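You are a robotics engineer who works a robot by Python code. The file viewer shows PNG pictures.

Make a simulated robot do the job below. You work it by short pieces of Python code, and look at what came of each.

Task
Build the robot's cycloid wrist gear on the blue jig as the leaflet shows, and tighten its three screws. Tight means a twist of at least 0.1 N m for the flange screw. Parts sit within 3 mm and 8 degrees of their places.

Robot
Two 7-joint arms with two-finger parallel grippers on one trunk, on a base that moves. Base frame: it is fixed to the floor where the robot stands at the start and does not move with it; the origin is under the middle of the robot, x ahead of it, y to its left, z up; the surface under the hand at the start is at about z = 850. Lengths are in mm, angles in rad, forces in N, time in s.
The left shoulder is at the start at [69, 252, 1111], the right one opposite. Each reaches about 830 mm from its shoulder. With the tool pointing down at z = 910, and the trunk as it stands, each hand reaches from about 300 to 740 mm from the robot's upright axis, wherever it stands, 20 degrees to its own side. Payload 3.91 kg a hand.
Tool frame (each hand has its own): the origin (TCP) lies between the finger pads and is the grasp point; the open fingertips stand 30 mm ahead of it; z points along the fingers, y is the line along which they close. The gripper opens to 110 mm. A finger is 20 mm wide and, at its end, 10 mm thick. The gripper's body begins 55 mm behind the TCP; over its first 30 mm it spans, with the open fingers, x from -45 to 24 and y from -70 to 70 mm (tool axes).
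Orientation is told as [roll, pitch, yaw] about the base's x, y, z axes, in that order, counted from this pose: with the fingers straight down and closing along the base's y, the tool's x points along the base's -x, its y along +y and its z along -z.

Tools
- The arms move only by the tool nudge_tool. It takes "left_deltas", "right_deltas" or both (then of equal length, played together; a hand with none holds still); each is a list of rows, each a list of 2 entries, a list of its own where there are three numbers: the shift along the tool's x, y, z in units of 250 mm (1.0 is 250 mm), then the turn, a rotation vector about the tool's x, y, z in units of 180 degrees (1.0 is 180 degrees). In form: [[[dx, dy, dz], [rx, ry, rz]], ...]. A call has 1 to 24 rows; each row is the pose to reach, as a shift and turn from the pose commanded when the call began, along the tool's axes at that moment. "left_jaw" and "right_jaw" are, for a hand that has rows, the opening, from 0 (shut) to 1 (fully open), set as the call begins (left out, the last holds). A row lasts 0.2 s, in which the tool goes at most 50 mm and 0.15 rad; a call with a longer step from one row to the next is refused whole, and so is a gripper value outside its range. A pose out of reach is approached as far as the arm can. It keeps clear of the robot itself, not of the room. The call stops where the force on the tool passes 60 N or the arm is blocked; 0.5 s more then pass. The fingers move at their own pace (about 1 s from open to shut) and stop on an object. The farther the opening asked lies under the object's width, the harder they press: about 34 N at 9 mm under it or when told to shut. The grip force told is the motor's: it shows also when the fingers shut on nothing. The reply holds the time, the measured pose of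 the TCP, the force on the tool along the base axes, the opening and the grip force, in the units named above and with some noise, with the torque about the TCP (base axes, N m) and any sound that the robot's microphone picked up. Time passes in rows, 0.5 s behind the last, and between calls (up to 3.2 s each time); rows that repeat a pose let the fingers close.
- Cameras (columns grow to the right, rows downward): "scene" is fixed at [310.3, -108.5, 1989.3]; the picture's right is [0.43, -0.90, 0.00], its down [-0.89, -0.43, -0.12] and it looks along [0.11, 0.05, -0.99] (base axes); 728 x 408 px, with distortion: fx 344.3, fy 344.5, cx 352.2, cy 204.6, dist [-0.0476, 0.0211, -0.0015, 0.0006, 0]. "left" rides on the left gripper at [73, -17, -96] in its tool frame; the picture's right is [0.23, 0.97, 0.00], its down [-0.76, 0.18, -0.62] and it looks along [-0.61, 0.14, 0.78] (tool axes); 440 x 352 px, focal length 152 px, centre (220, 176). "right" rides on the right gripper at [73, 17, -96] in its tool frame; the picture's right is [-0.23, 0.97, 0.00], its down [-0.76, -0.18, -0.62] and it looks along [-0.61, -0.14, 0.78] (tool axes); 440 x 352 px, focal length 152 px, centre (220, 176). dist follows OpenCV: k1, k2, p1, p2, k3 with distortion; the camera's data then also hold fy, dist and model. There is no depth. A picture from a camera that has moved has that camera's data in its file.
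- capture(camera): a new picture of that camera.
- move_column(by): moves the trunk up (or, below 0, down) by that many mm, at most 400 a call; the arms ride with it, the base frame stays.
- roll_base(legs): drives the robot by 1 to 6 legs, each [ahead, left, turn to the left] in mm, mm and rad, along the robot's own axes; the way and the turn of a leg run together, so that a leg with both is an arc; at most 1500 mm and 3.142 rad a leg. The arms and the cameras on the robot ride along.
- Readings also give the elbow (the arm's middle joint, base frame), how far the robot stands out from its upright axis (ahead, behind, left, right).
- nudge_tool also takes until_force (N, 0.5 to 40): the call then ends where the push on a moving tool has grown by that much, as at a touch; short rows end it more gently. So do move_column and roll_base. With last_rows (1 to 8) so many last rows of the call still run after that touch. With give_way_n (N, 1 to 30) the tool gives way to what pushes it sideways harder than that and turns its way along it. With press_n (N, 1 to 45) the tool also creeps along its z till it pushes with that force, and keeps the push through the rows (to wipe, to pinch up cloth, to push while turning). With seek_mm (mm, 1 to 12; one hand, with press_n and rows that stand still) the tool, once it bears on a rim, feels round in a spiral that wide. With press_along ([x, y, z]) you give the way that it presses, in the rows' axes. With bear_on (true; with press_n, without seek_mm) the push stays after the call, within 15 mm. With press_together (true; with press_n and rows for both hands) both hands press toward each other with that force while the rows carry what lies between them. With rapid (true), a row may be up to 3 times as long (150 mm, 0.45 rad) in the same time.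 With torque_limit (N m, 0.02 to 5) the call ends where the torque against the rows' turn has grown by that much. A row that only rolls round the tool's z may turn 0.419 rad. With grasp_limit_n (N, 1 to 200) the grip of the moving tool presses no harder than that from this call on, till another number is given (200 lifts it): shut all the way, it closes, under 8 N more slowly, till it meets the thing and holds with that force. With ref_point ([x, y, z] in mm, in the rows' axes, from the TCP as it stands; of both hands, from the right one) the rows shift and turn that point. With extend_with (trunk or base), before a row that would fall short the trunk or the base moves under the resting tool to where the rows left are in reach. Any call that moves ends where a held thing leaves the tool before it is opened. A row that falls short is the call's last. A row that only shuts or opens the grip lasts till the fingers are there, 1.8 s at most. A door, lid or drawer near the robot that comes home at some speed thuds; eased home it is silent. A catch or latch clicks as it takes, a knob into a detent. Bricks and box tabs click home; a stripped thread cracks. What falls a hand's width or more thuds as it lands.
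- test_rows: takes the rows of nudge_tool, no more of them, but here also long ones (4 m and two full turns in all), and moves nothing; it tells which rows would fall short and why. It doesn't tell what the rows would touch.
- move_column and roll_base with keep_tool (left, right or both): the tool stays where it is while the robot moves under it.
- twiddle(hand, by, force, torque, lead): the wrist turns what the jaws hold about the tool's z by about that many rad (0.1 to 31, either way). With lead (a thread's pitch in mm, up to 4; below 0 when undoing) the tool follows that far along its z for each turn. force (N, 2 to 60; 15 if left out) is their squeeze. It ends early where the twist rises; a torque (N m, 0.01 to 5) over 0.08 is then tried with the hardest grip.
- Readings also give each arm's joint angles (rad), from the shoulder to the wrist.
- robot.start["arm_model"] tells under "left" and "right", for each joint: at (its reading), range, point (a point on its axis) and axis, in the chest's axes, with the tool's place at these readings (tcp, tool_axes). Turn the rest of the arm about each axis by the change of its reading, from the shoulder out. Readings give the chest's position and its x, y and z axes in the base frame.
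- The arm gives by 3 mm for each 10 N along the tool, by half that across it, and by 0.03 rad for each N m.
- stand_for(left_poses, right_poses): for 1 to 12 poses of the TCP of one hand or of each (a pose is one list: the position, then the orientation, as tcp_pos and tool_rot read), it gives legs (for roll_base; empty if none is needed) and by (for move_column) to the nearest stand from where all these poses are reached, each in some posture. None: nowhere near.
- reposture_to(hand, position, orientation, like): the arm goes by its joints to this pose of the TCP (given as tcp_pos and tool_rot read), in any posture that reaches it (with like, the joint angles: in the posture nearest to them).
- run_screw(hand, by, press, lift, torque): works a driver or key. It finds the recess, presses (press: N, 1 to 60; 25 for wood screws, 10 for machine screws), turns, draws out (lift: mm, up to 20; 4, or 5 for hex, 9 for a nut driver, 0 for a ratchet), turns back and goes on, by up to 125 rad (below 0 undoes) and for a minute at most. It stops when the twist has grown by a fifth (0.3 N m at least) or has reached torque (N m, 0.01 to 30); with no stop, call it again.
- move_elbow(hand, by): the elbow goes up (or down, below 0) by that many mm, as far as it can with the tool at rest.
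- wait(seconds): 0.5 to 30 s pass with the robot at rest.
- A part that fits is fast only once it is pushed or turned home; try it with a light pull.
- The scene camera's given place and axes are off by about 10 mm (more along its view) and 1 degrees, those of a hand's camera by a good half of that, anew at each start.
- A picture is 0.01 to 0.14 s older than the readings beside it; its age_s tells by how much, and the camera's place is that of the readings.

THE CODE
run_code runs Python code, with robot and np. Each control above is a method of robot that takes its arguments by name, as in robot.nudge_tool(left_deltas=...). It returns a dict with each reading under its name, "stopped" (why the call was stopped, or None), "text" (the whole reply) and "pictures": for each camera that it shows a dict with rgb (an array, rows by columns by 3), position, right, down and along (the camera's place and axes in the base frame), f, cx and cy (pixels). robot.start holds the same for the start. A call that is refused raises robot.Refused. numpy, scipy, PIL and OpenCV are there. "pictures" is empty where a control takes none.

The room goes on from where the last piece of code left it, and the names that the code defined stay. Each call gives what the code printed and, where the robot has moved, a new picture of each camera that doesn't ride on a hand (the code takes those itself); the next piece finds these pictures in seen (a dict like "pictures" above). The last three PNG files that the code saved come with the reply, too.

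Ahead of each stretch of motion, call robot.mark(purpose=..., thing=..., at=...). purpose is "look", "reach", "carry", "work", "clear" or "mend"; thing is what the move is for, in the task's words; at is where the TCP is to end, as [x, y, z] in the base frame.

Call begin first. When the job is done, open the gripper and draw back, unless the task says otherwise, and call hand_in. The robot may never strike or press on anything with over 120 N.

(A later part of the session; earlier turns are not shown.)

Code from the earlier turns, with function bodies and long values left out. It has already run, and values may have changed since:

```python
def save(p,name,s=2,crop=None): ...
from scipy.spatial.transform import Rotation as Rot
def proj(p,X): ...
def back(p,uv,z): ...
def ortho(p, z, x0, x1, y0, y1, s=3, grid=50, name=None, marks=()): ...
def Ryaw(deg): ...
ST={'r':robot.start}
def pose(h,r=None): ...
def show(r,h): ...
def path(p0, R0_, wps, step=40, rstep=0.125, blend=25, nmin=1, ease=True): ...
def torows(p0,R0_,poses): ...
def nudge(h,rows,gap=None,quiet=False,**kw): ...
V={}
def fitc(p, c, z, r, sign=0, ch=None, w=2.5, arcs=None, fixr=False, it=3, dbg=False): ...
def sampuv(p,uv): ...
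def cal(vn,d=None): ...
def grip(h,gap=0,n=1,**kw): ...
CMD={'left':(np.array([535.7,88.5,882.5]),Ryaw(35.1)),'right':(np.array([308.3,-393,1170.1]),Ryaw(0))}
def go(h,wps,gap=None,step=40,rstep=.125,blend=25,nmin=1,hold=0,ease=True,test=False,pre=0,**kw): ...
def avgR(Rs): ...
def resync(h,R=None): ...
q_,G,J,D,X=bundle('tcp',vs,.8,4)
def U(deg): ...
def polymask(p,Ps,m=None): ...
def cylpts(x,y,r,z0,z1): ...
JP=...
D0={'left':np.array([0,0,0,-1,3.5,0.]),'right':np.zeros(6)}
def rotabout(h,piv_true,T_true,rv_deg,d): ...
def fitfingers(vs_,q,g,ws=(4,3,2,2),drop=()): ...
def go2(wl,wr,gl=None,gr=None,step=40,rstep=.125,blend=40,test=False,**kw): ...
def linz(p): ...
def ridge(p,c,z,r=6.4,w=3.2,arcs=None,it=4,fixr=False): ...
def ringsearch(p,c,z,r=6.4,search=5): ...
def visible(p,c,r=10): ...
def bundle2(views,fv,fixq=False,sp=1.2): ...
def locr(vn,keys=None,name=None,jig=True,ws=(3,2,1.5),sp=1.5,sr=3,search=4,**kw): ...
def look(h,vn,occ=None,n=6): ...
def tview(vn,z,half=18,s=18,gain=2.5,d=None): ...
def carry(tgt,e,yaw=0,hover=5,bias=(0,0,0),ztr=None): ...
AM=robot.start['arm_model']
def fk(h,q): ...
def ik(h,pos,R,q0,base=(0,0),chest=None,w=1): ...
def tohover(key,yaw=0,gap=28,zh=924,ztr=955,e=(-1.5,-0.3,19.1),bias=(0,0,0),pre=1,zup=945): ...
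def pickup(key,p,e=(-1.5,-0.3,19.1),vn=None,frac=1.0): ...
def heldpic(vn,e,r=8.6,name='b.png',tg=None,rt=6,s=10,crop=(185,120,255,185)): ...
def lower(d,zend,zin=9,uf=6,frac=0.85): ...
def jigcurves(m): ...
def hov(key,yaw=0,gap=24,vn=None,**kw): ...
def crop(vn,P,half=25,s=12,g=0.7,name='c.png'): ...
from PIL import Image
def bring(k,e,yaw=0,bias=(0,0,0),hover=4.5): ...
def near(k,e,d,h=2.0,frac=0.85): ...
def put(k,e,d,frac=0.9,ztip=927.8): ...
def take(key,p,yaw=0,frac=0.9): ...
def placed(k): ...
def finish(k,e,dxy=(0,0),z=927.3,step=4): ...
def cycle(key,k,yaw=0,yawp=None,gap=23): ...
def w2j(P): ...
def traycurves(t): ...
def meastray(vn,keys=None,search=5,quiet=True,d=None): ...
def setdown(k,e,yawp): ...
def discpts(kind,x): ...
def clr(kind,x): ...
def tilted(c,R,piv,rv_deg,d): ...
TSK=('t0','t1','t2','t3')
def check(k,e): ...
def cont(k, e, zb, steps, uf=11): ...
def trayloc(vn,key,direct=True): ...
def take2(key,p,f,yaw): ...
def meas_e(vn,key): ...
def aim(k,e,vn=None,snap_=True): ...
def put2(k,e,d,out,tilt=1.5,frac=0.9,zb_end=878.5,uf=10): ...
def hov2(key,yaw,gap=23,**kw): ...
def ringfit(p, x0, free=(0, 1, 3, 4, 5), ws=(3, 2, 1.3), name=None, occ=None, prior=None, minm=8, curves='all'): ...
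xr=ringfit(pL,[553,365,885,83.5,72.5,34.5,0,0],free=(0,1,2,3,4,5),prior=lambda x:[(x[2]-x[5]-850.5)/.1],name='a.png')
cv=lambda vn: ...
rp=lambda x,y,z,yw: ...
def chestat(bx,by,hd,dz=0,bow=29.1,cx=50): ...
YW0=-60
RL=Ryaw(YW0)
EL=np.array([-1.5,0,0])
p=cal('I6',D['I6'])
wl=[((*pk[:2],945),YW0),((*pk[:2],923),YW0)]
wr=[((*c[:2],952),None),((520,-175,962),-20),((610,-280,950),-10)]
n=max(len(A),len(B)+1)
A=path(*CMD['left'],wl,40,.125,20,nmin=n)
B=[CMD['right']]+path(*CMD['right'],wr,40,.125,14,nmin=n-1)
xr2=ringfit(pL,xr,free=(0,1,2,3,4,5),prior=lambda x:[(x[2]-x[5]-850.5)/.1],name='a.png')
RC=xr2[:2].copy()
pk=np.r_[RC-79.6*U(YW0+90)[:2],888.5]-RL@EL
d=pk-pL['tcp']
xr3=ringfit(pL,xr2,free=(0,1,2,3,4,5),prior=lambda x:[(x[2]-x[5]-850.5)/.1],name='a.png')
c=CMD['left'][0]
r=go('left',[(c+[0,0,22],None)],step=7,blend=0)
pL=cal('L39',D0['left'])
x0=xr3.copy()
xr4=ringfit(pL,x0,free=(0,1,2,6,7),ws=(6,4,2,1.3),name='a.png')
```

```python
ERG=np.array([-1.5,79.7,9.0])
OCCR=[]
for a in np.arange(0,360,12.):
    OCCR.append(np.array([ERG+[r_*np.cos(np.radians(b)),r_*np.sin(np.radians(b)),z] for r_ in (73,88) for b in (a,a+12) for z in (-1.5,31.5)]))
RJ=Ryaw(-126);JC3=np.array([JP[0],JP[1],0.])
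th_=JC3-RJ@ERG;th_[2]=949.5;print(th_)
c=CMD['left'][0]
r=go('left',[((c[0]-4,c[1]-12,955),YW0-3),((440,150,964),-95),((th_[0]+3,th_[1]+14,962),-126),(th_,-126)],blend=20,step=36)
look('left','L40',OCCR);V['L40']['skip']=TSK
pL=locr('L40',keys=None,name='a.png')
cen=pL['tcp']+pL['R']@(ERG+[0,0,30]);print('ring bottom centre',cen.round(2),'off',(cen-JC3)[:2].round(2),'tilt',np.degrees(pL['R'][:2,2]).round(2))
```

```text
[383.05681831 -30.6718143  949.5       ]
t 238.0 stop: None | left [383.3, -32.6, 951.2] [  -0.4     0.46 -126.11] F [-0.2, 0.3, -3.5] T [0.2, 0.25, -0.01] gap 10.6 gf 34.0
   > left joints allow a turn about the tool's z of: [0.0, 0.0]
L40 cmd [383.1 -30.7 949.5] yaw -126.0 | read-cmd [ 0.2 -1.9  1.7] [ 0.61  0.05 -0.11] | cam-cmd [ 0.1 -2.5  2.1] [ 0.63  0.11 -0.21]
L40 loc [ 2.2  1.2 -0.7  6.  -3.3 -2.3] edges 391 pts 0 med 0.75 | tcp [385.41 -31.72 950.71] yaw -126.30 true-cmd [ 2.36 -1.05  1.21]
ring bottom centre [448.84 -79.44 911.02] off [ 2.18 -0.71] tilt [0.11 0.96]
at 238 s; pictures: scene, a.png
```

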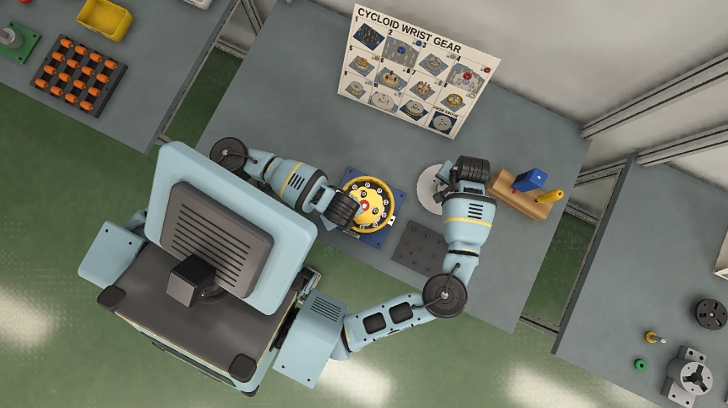

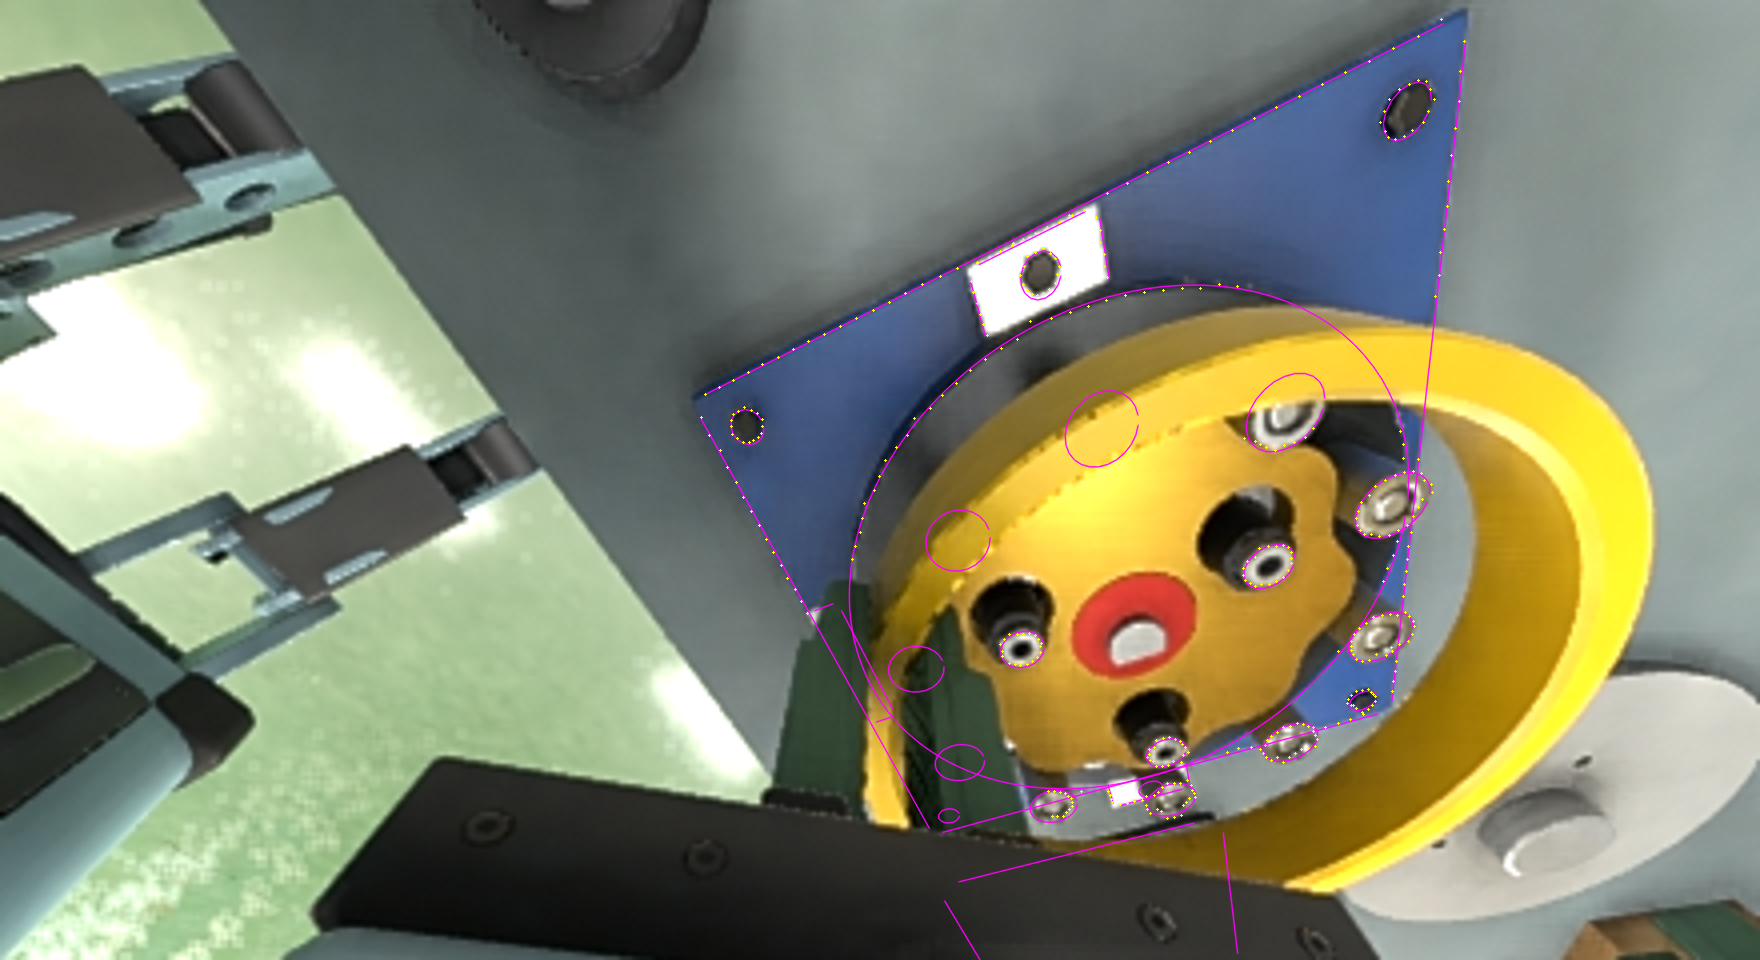

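```python
print(ST['r']['left_joint angles'],AM['left']['range'])
def ringnow(vn,name='b.png'):
    p=cal(vn,D[vn]);m=np.zeros((352,440),np.uint8);polymask(p,cylpts(JP[0],JP[1]+3,64,885,896),m)
    x0=np.r_[p['tcp']+p['R']@ERG,np.array([84.21,74.25,28.99])*1.017,0,0]
    x=ringfit(p,x0,free=(0,1,2,6,7),ws=(4,2,1.3),occ=m,name=name)
    Rr=Rot.from_rotvec(np.radians([x[6],x[7],0]));bc=x[:3]+Rr.apply([0,0,-x[5]])
    print('in tool',(p['R'].T@(x[:3]-p['tcp'])).round(2),'bottom centre off',(bc-JC3).round(2),'tilt',x[6:].round(2));return x,bc
x,bc=ringnow('L40')
```

```text
[2.056, -0.283, -1.445, 1.379, 1.525, -1.707, -0.539] [[-1.15192, 2.96706], [-0.40143, 2.56563], [-2.56563, 2.56563], [0.03491, 2.51327], [-2.86234, 2.86234], [-2.00713, 2.00713], [-3.00197, 3.00197]]
ring [449.01 -80.64 939.56  85.64  75.51  29.48   0.51  -0.48] n [41, 25, 7, 58] med 0.13
in tool [-1.94 80.3  10.44] bottom centre off [  2.6   -1.64 910.07] tilt [ 0.51 -0.48]
at 238 s; pictures: b.png
```

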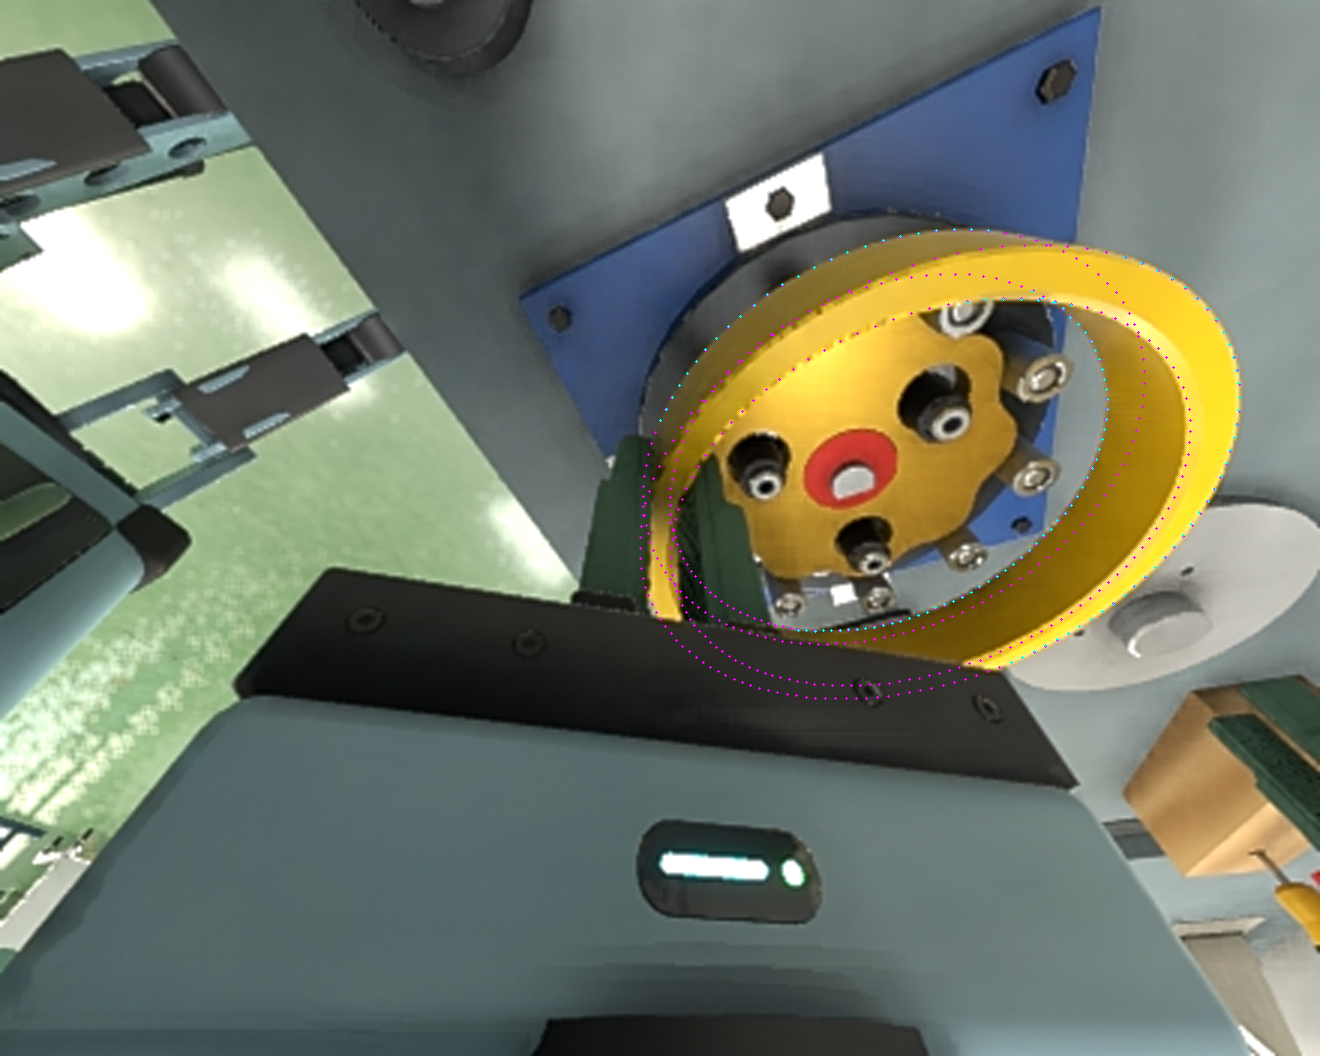

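```python
t1=rotabout('left',bc,pL['tcp'],[-0.55,0.35,0],[-2.3,1.2,-4.5])
print(go('left',[t1,(t1[0]+[0,0,-33],t1[1])],test=True))
r=go('left',[t1],nmin=2)
look('left','L41',OCCR);V['L41']['skip']=TSK
pL=locr('L41',keys=None,name='a.png')
cen=pL['tcp']+pL['R']@(ERG+[0,0,30]);print('model bottom centre off',(cen-JC3).round(2),'tilt',np.degrees(pL['R'][:2,2]).round(2))
x,bc=ringnow('L41')
```

```text
every row is in reach
t 238.7 stop: None | left [379.2, -30.8, 947.1] [  -0.06   -0.57 -126.05] F [-0.3, -0.2, -4.7] T [0.2, 0.28, -0.05] gap 10.6 gf 34.2
   > left joints allow a turn about the tool's z of: [2.443, -3.491]
L41 cmd [381.  -29.1 944.9] yaw -126.0 | read-cmd [-1.8 -1.7  2.2] [ 0.12  0.03 -0.05] | cam-cmd [ 0.5 -2.1 -0.1] [ 0.27 -0.02 -0.11]
L41 loc [ 2.3  1.3 -0.2  7.3 -7.9 -3. ] edges 358 pts 0 med 0.66 | tcp [382.6  -29.71 945.76] yaw -126.25 true-cmd [ 1.6  -0.62  0.84]
model bottom centre off [ -0.6    0.73 906.8 ] tilt [0.09 0.07]
ring [446.19 -78.76 935.29  85.64  75.51  29.48  -0.36  -0.54] n [41, 25, 7, 58] med 0.13
in tool [-1.97 80.28 10.51] bottom centre off [ -0.19  -0.21 905.81] tilt [-0.36 -0.54]
at 239 s; pictures: scene, a.png, b.png
```

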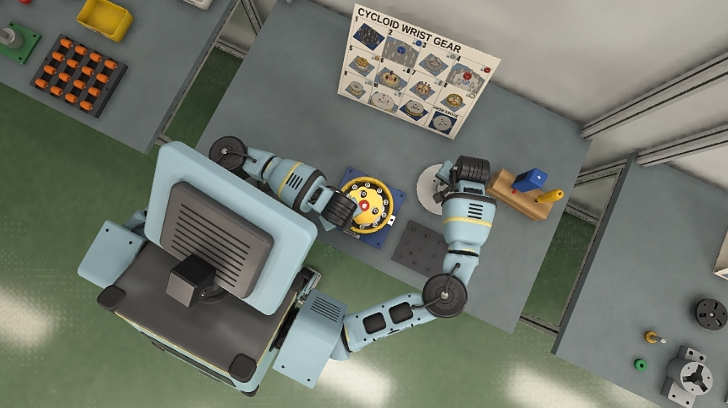

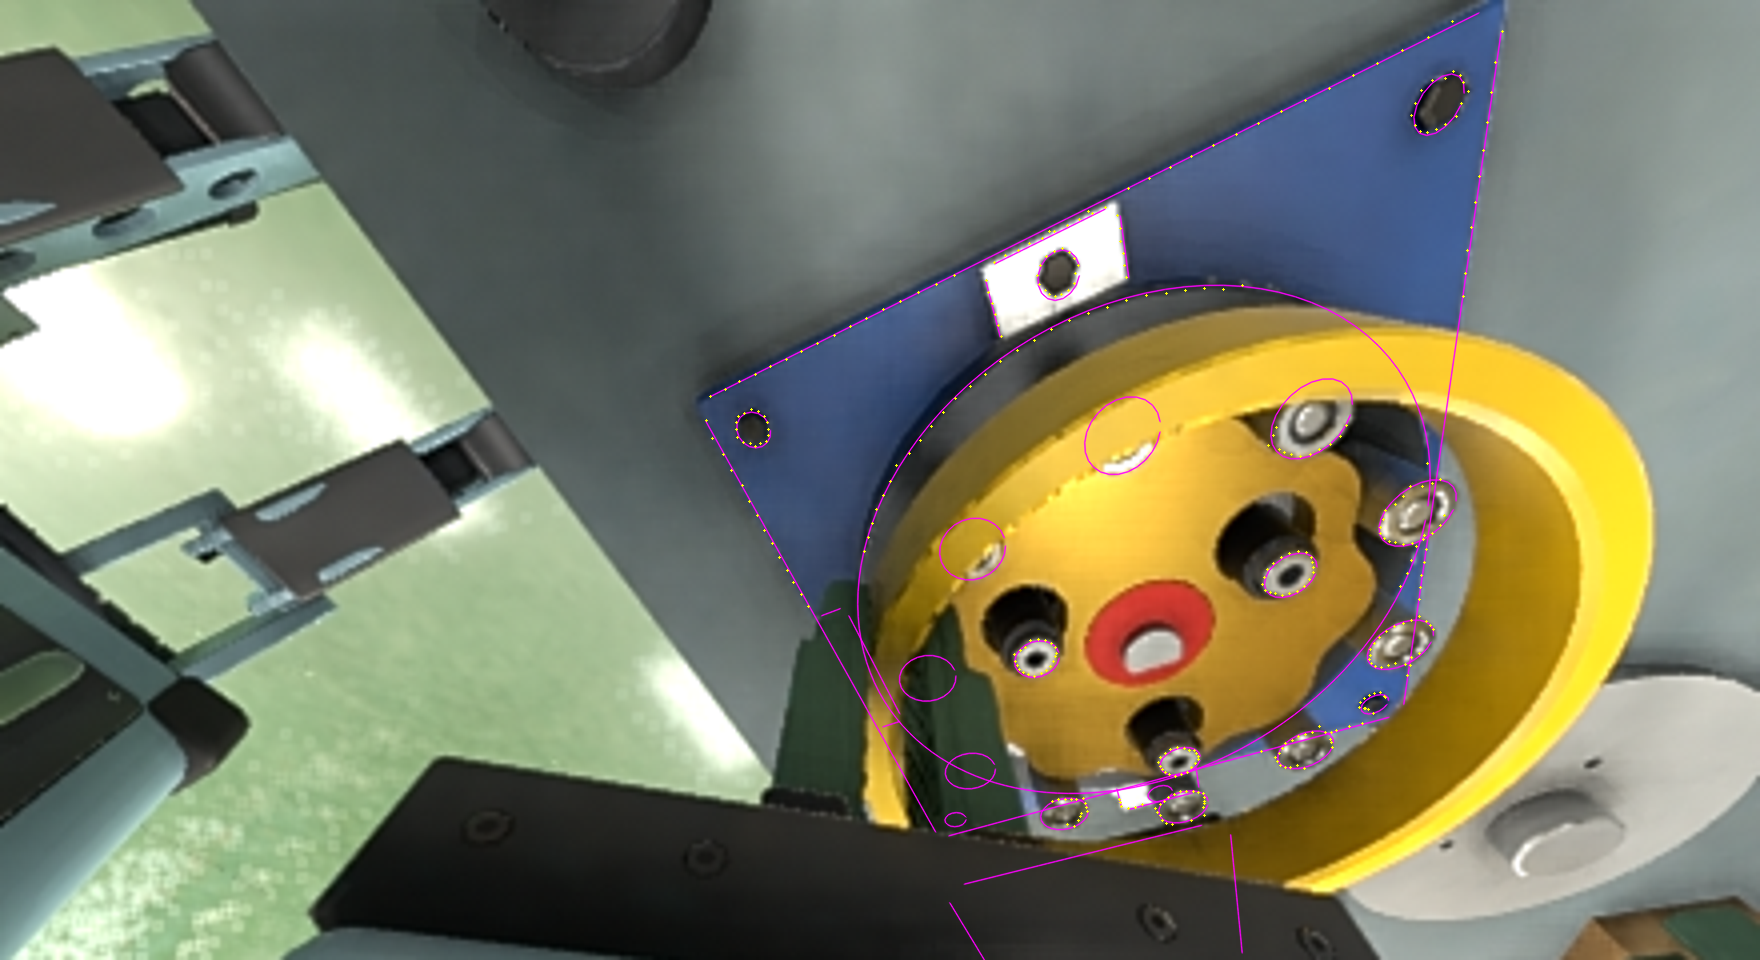

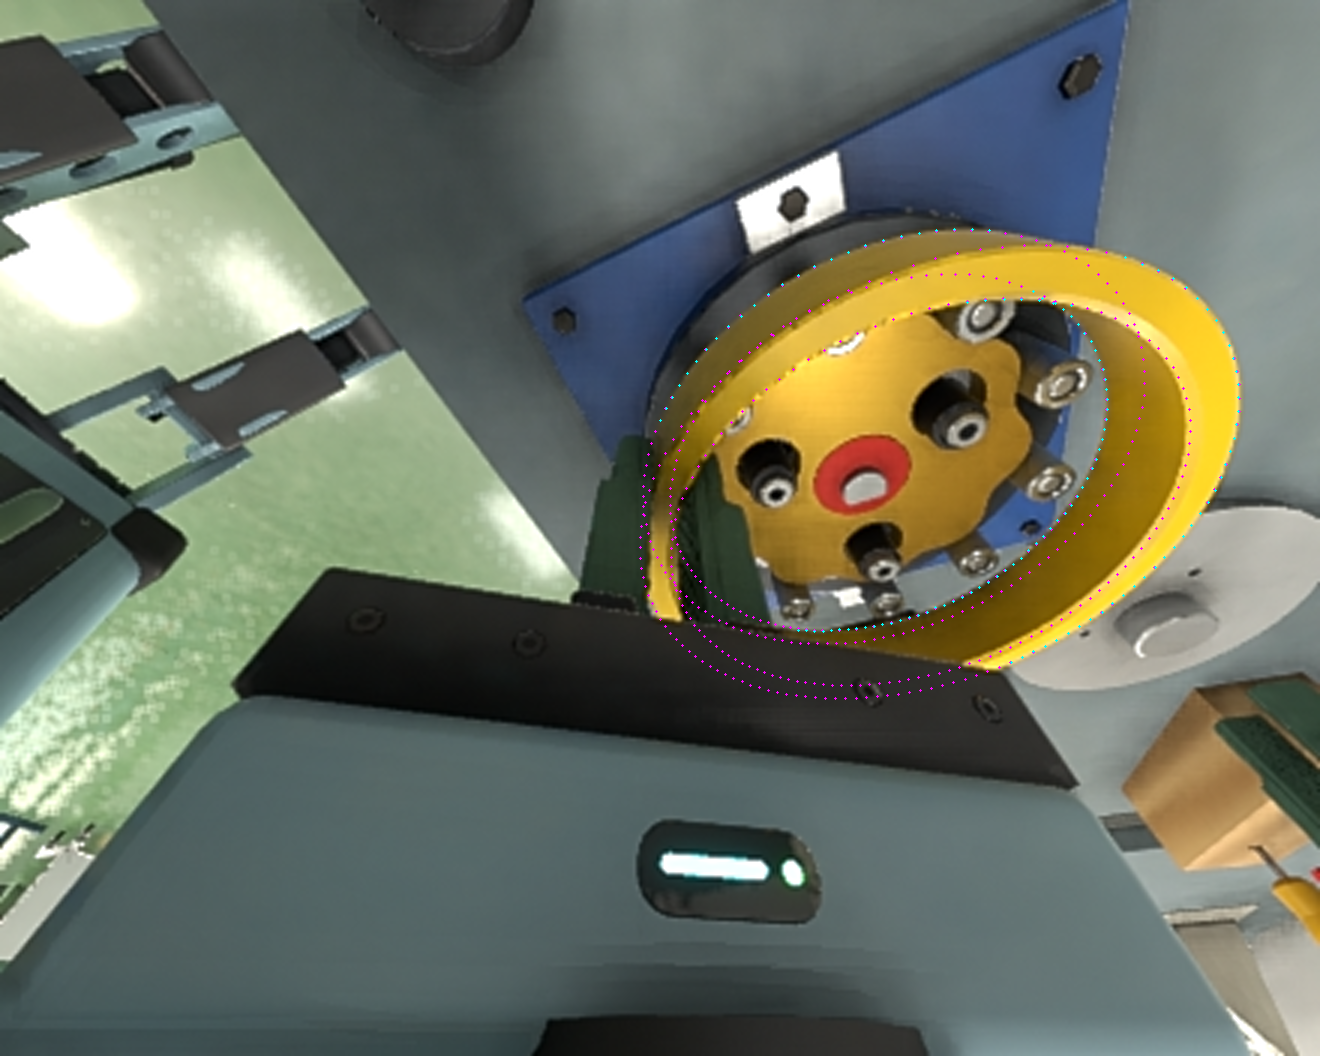

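```python
c,R=CMD['left']
zs=[-2,-4,-6,-8,-10,-13,-16,-20,-24,-27,-29.5,-31.5,-33,-34.5]
ps=[(c+[0.2,0,z],R) for z in zs]
r=nudge('left',torows(c,R,ps),until_force=7);CMD['left']=ps[-1]
if r['stopped']:resync('left')
look('left','L42',OCCR);V['L42']['skip']=TSK
pL=locr('L42',keys=None,name='a.png')
x,bc=ringnow('L42')
```

```text
t 242.3 stop: stopped in row 14 (left hand): the force on the tool changed by as much as was asked; the commanded pose now lies on the row's line, as far along as the tool got | left [381.4, -29.3, 914.2] [   0.17   -0.34 -126.22] F [0.4, -0.2, -1.4] T [0.23, 0.11, 0.0] gap 10.6 gf 33.8
   > left joints allow a turn about the tool's z of: [2.443, -3.491]
   > stopped in row 14 (left hand): the force on the tool changed by as much as was asked; the commanded pose now lies on the row's line, as far along as the tool got
L42 cmd [380.8 -30.2 913.4] yaw -126.2 | read-cmd [0.6 0.9 0.8] [ 0.   -0.   -0.02] | cam-cmd [-0.6 -0.9 -0.8] [-0.    0.    0.02]
L42 loc [ 1.1  1.3 -0.1  5.7 -2.8 -3.1] edges 215 pts 0 med 0.65 | tcp [381.95 -28.92 913.29] yaw -126.38 true-cmd [ 1.15  1.27 -0.11]
ring [444.54 -77.62 905.45  85.64  75.51  29.48  -0.04   0.55] n [40, 24, 23, 4] med 0.14
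in tool [-2.08 79.26  7.98] bottom centre off [ -2.39   1.09 875.97] tilt [-0.04  0.55]
at 242 s; pictures: scene, a.png, b.png
```

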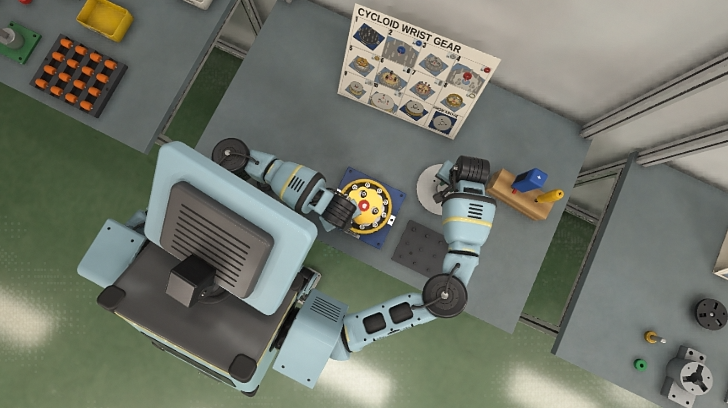

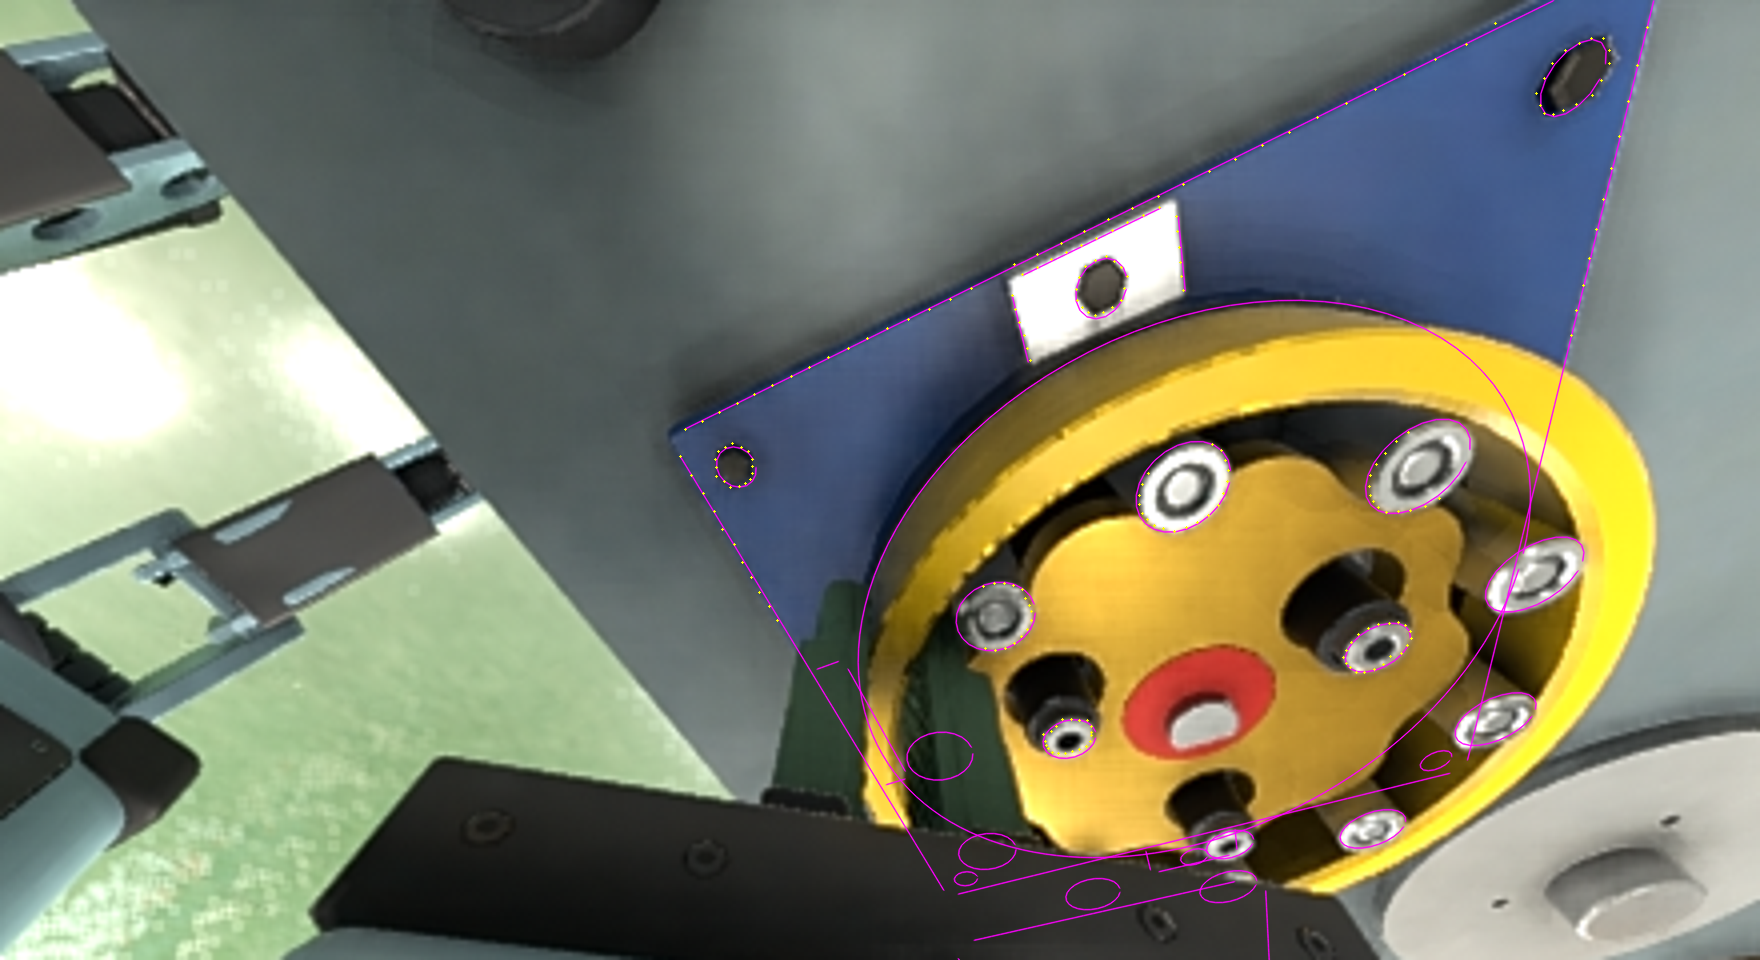

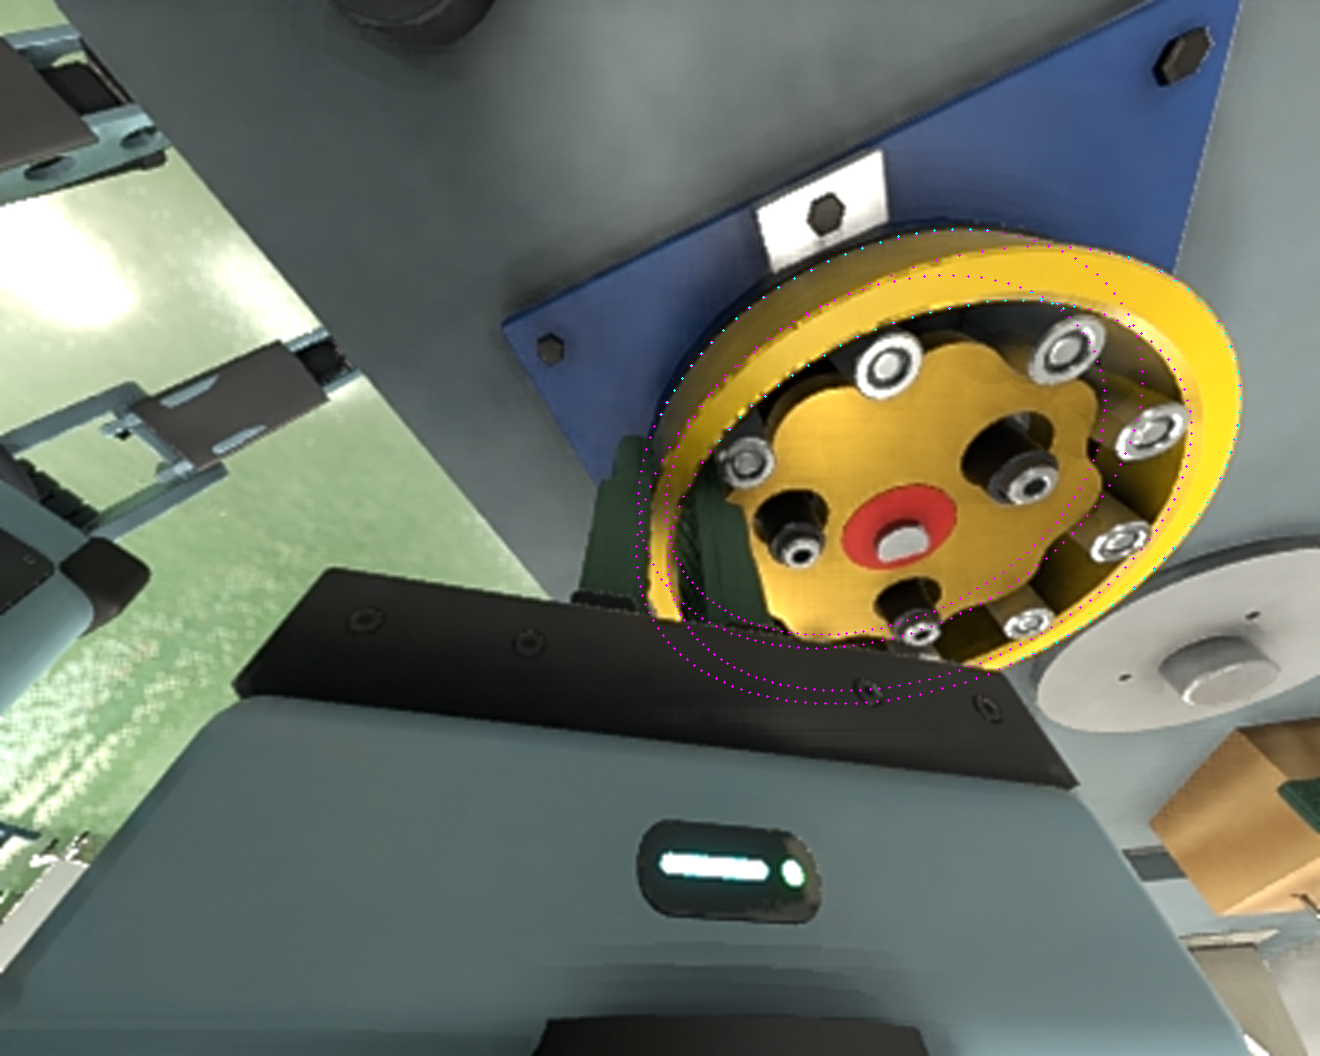

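```python
V['F0']['skip']=('t0',)
pF=locr('F0',keys=None,sr=1.0,name='a.png')
def blob(p,X,w=3.0,sign=-1):
    f=p.get('raw',p['f32']).mean(-1);uv=proj(p,np.array(X,float))
    for it in range(4):
        a=np.arange(-w,w+.01,.25);G=np.stack(np.meshgrid(a,a),-1);I=sampuv({'f32':f[...,None].astype(np.float32)},uv+G);I=I.reshape(G.shape[:2])
        rr=np.linalg.norm(G,axis=-1);bg=np.median(I[(rr>w-.6)&(rr<=w)]);W=np.clip(sign*(I-bg)-.25*(sign*(I-bg))[rr<w].max(),0,None)*(rr<w)
        uv=uv+(W[...,None]*G).sum((0,1))/W.sum()
    return uv
for z in (857,859):
    f=fitc(pF,(611,-280),z,84,-1,w=5,arcs=[(40,320)]);print(z,f['c'].round(2),round(f['r'],2),round(f['res'],2))
ortho(pF,858,510,720,-385,-175,5,20,'b.png')
```

```text
F0 loc [ 0.5 -0.  -0.1  0.  -0.   0.2] edges 15 pts 0 med 0.07 | tcp [ 611.66 -279.59  950.6 ] yaw -9.68 true-cmd [1.66 0.41 0.6 ]
857 [ 612.43 -281.75  857.  ] 83.95 0.06
859 [ 611.65 -281.39  859.  ] 83.1 0.06
at 242 s; pictures: a.png, b.png
```

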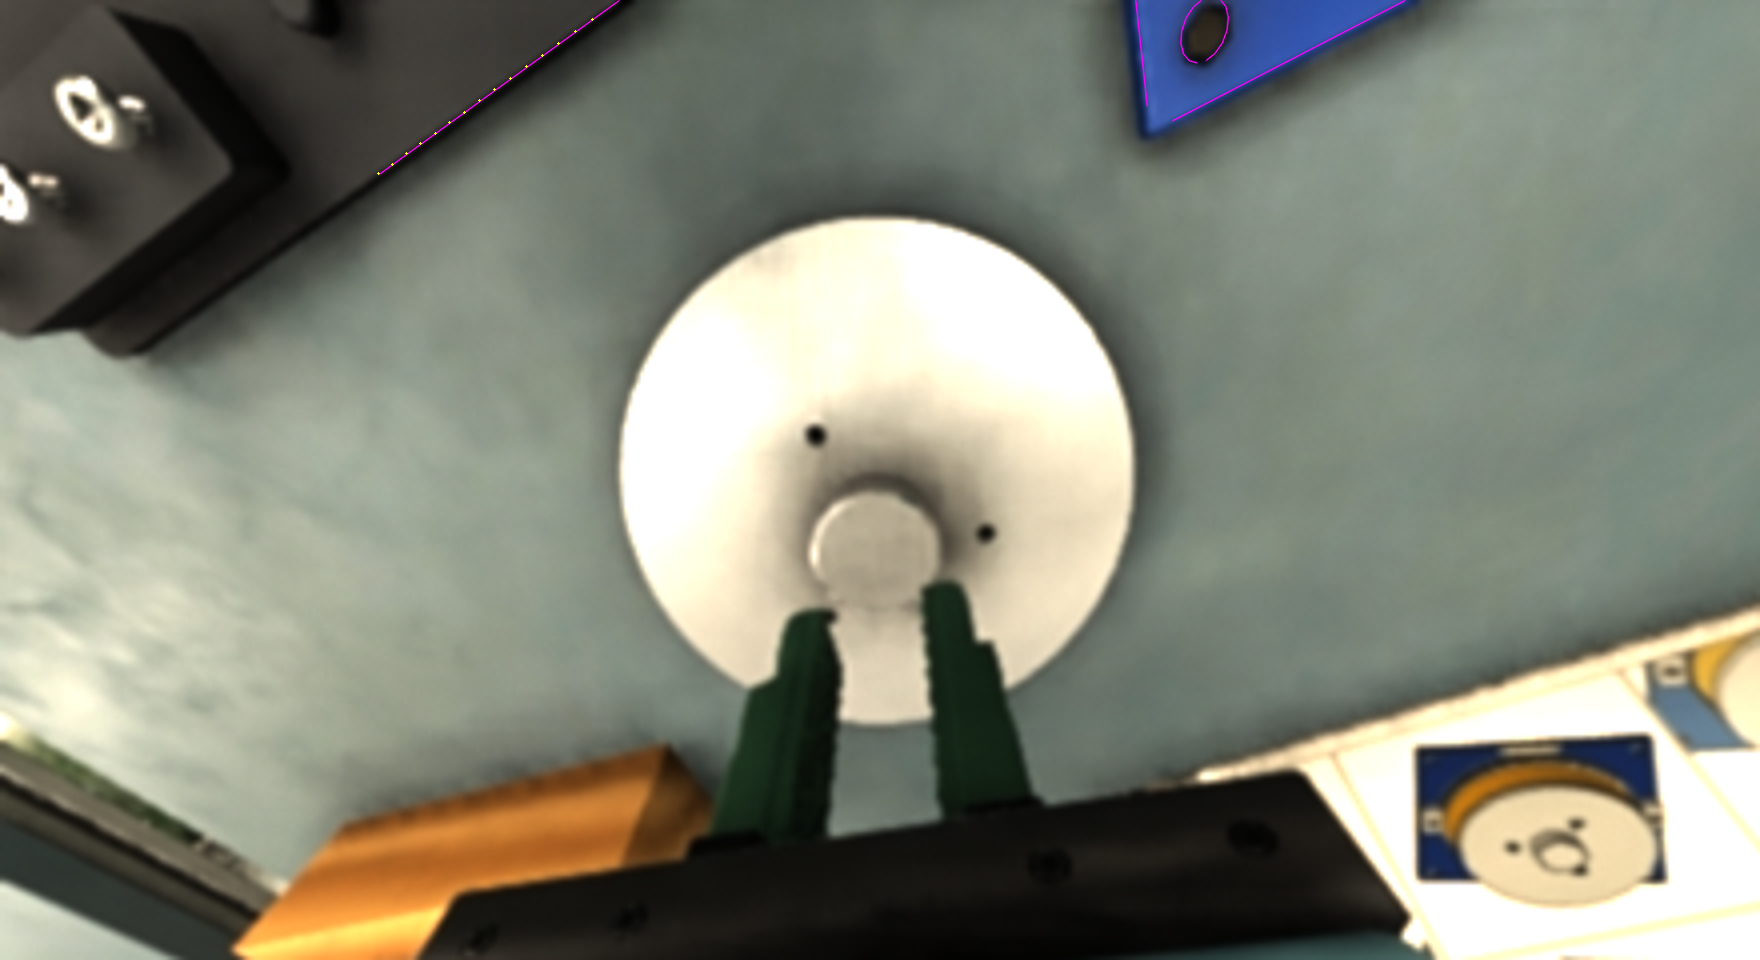

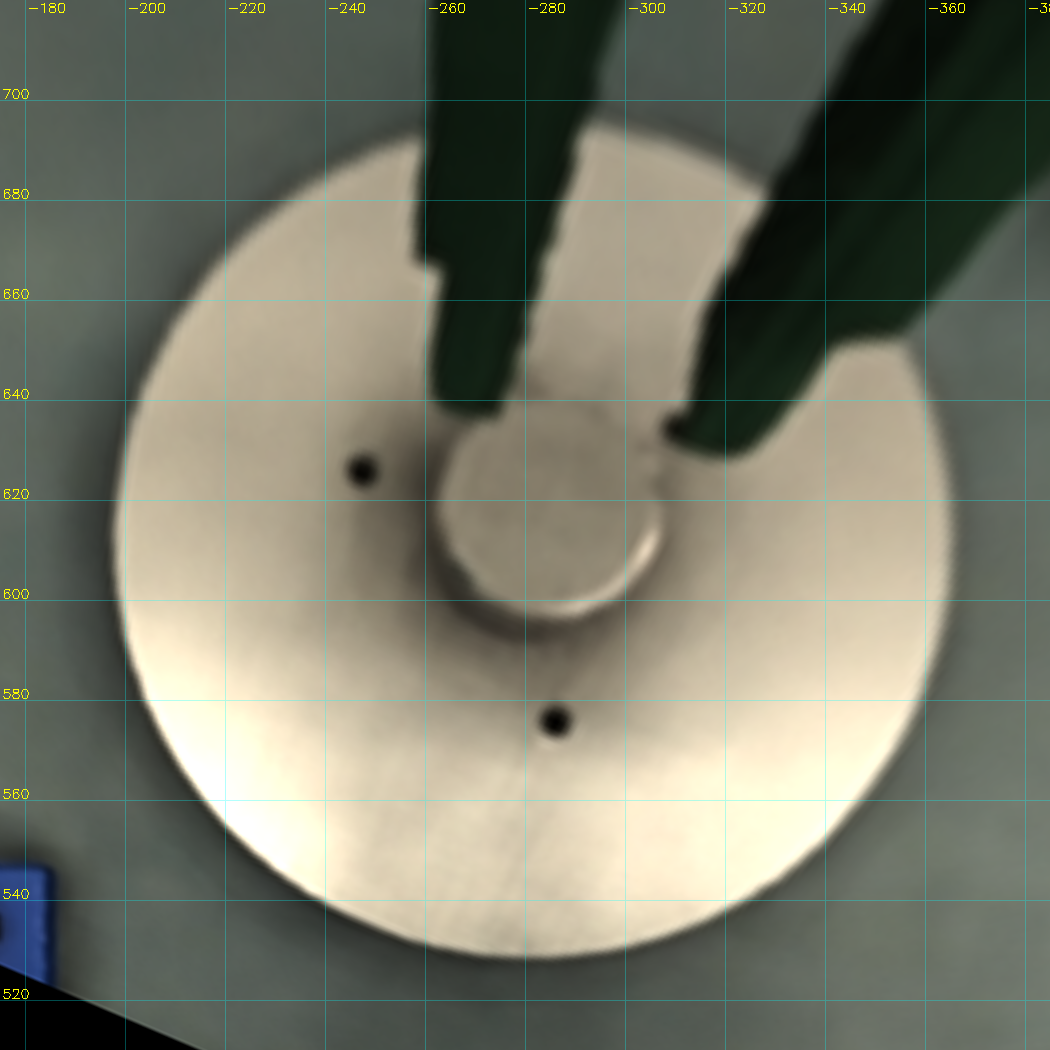

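```python
H=[blob(pF,X,w=4) for X in [(575.8,-286,858),(626,-247.4,858)]]
for z in (855,856,857,858):
    f=fitc(pF,(612,-281.5),z,84,-1,w=3,arcs=[(40,320)]);hs=[back(pF,h_,z)-f['c'] for h_ in H]
    print(z,f['c'].round(2),round(f['r'],2),[(round(np.linalg.norm(h_),2),round(np.degrees(np.arctan2(h_[1],h_[0])),2)) for h_ in hs])
for z in (872,875,878):
    f=fitc(pF,(612.5,-282),z,19.5,0,w=2.5,arcs=[(70,290)]);print('knob',z,f['c'].round(2),round(f['r'],2),round(f['res'],2))
pl=cal('L42',D['L42']);Image.fromarray(np.hstack([ortho(pl,856,520,710,-380,-185,4,20,None),ortho(pl,875,520,710,-380,-185,4,20,None)])).save('a.png')
```

```text
855 [ 613.2  -282.11  855.  ] 84.79 [(np.float64(37.19), np.float64(-172.87)), (np.float64(37.04), np.float64(68.14))]
856 [ 612.81 -281.92  856.  ] 84.37 [(np.float64(37.01), np.float64(-172.87)), (np.float64(36.85), np.float64(68.14))]
857 [ 612.42 -281.74  857.  ] 83.94 [(np.float64(36.82), np.float64(-172.87)), (np.float64(36.67), np.float64(68.14))]
858 [ 612.03 -281.56  858.  ] 83.52 [(np.float64(36.64), np.float64(-172.87)), (np.float64(36.48), np.float64(68.15))]
knob 872 [ 612.84 -282.5   872.  ] 20.61 0.11
knob 875 [ 611.56 -281.9   875.  ] 20.27 0.11
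knob 878 [ 610.29 -281.3   878.  ] 19.93 0.12
at 242 s; pictures: a.png
```

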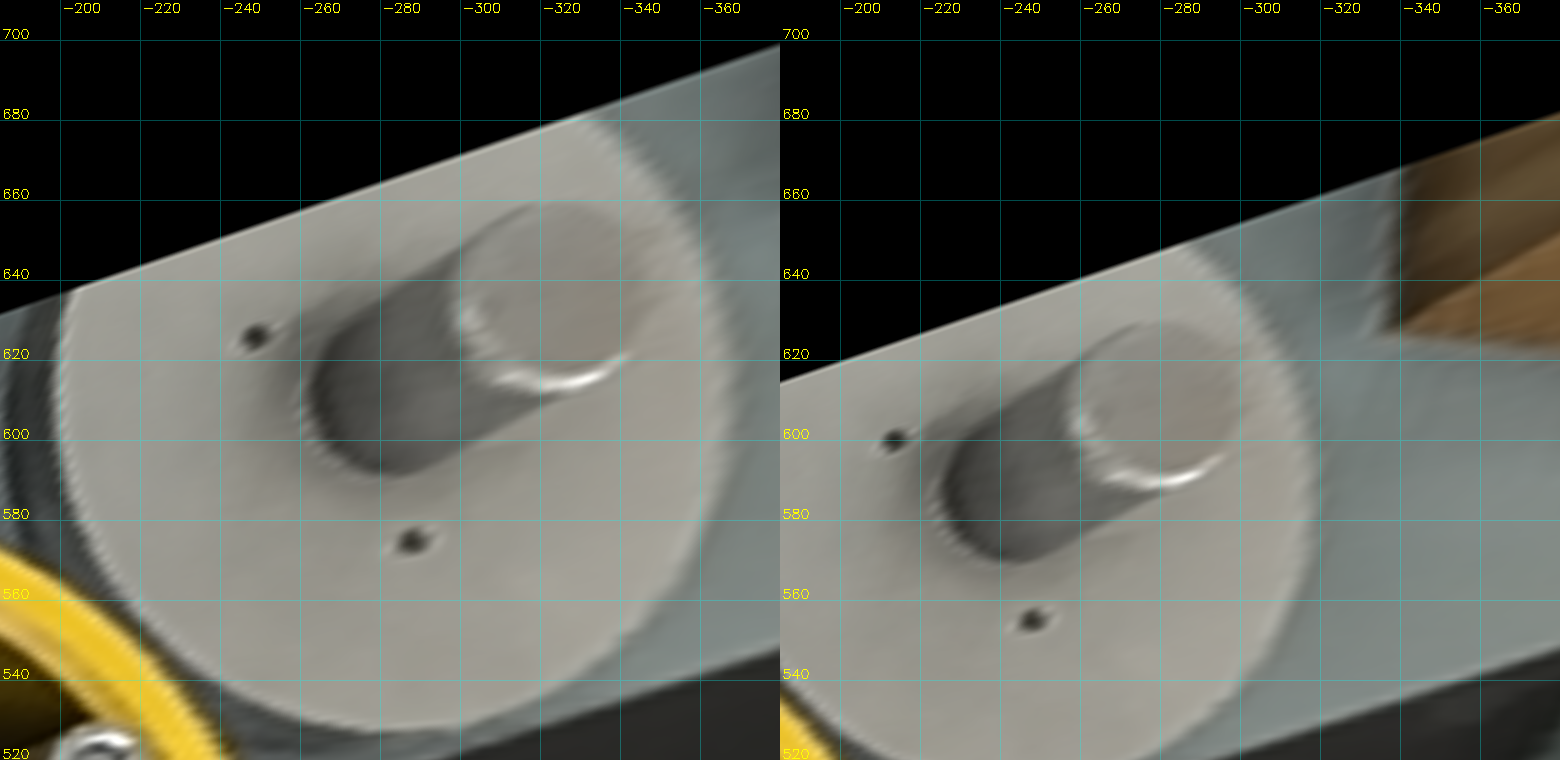

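```python
FC=np.array([612.9,-282.0,855.7]);FA=67.6
cL,RLc=CMD['left'];out=U(144)*0.3
A=[(cL,RLc)]+[(cL+out+[0,0,z],RLc) for z in (4,11,20,31)]
A+=path(A[-1][0],RLc,[((cL[0]+2,cL[1]+5,968),None),((400,70,990),None),((420,260,1000),-110)],42,.125,20)
cR,RR=CMD['right'];tR=np.r_[FC[:2],892.3]-Ryaw(-10)@[-0.3,-0.3,0];dR=tR-pF['tcp'];dR[:2]*=.9
B=[(cR,RR)]*3+path(cR,RR,[(cR+[dR[0],dR[1],-30],None),(cR+dR,None)],40,.125,10,nmin=len(A)-3)
print(len(A),len(B),dR)
a=dict(left_deltas=torows(cL,RLc,A),right_deltas=torows(cR,RR,B));print(robot.test_rows(**a)['text'])
robot.mark(purpose='clear',thing='ring',at=[420,260,1000])
r=robot.nudge_tool(**a,left_jaw=14.3/110,right_jaw=56/110)
ST['r']=r;show(r,'left');show(r,'right');CMD['left']=A[-1];CMD['right']=B[-1]
look('right','F1');look('left','L43')
V['F1']['skip']=('t0',);pF=cal('F1',D['F0']);D['F1']=D['F0'].copy()
f=fitc(pF,FC[:2],FC[2],84.5,-1,w=4,arcs=[(70,280)]);print(f['c'].round(2),round(f['r'],2),pF['tcp'].round(2))
save(V['F1'],'a.png',3);save(V['L43'],'b.png',3)
```

```text
14 14 [  0.89355841  -1.85592885 -58.29799545]
every row is in reach
t 245.8 stop: None | left [419.3, 262.9, 999.9] [  -0.23   -0.23 -109.89] F [0.0, 1.1, 0.1] T [-0.01, 0.01, 0.01] gap 14.5 gf 0.0
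   > left joints allow a turn about the tool's z of: [2.443, -3.491]
   > right joints allow a turn about the tool's z of: [5.76, -0.175]
t 245.8 stop: None | right [610.9, -280.5, 892.1] [-0.06  0.   -9.74] F [0.5, -0.6, -0.3] T [0.0, -0.03, -0.01] gap 56.3 gf 0.0
   > left joints allow a turn about the tool's z of: [2.443, -3.491]
   > right joints allow a turn about the tool's z of: [5.76, -0.175]
F1 cmd [ 610.9 -281.9  891.7] yaw -10.0 | read-cmd [0.  1.4 0.4] [-0.06  0.01  0.26] | cam-cmd [-0.2 -1.3  0.7] [0.02 0.02 0.34]
L43 cmd [ 420.  260. 1000.] yaw -110.0 | read-cmd [-0.7  2.9 -0.1] [-0.14  0.29  0.11] | cam-cmd [-1.5  3.  -1.2] [-0.21  0.34  0.03]
[ 610.22 -282.71  855.7 ] 83.25 [ 611.32 -281.84  892.1 ]
at 246 s; pictures: scene, a.png, b.png
```

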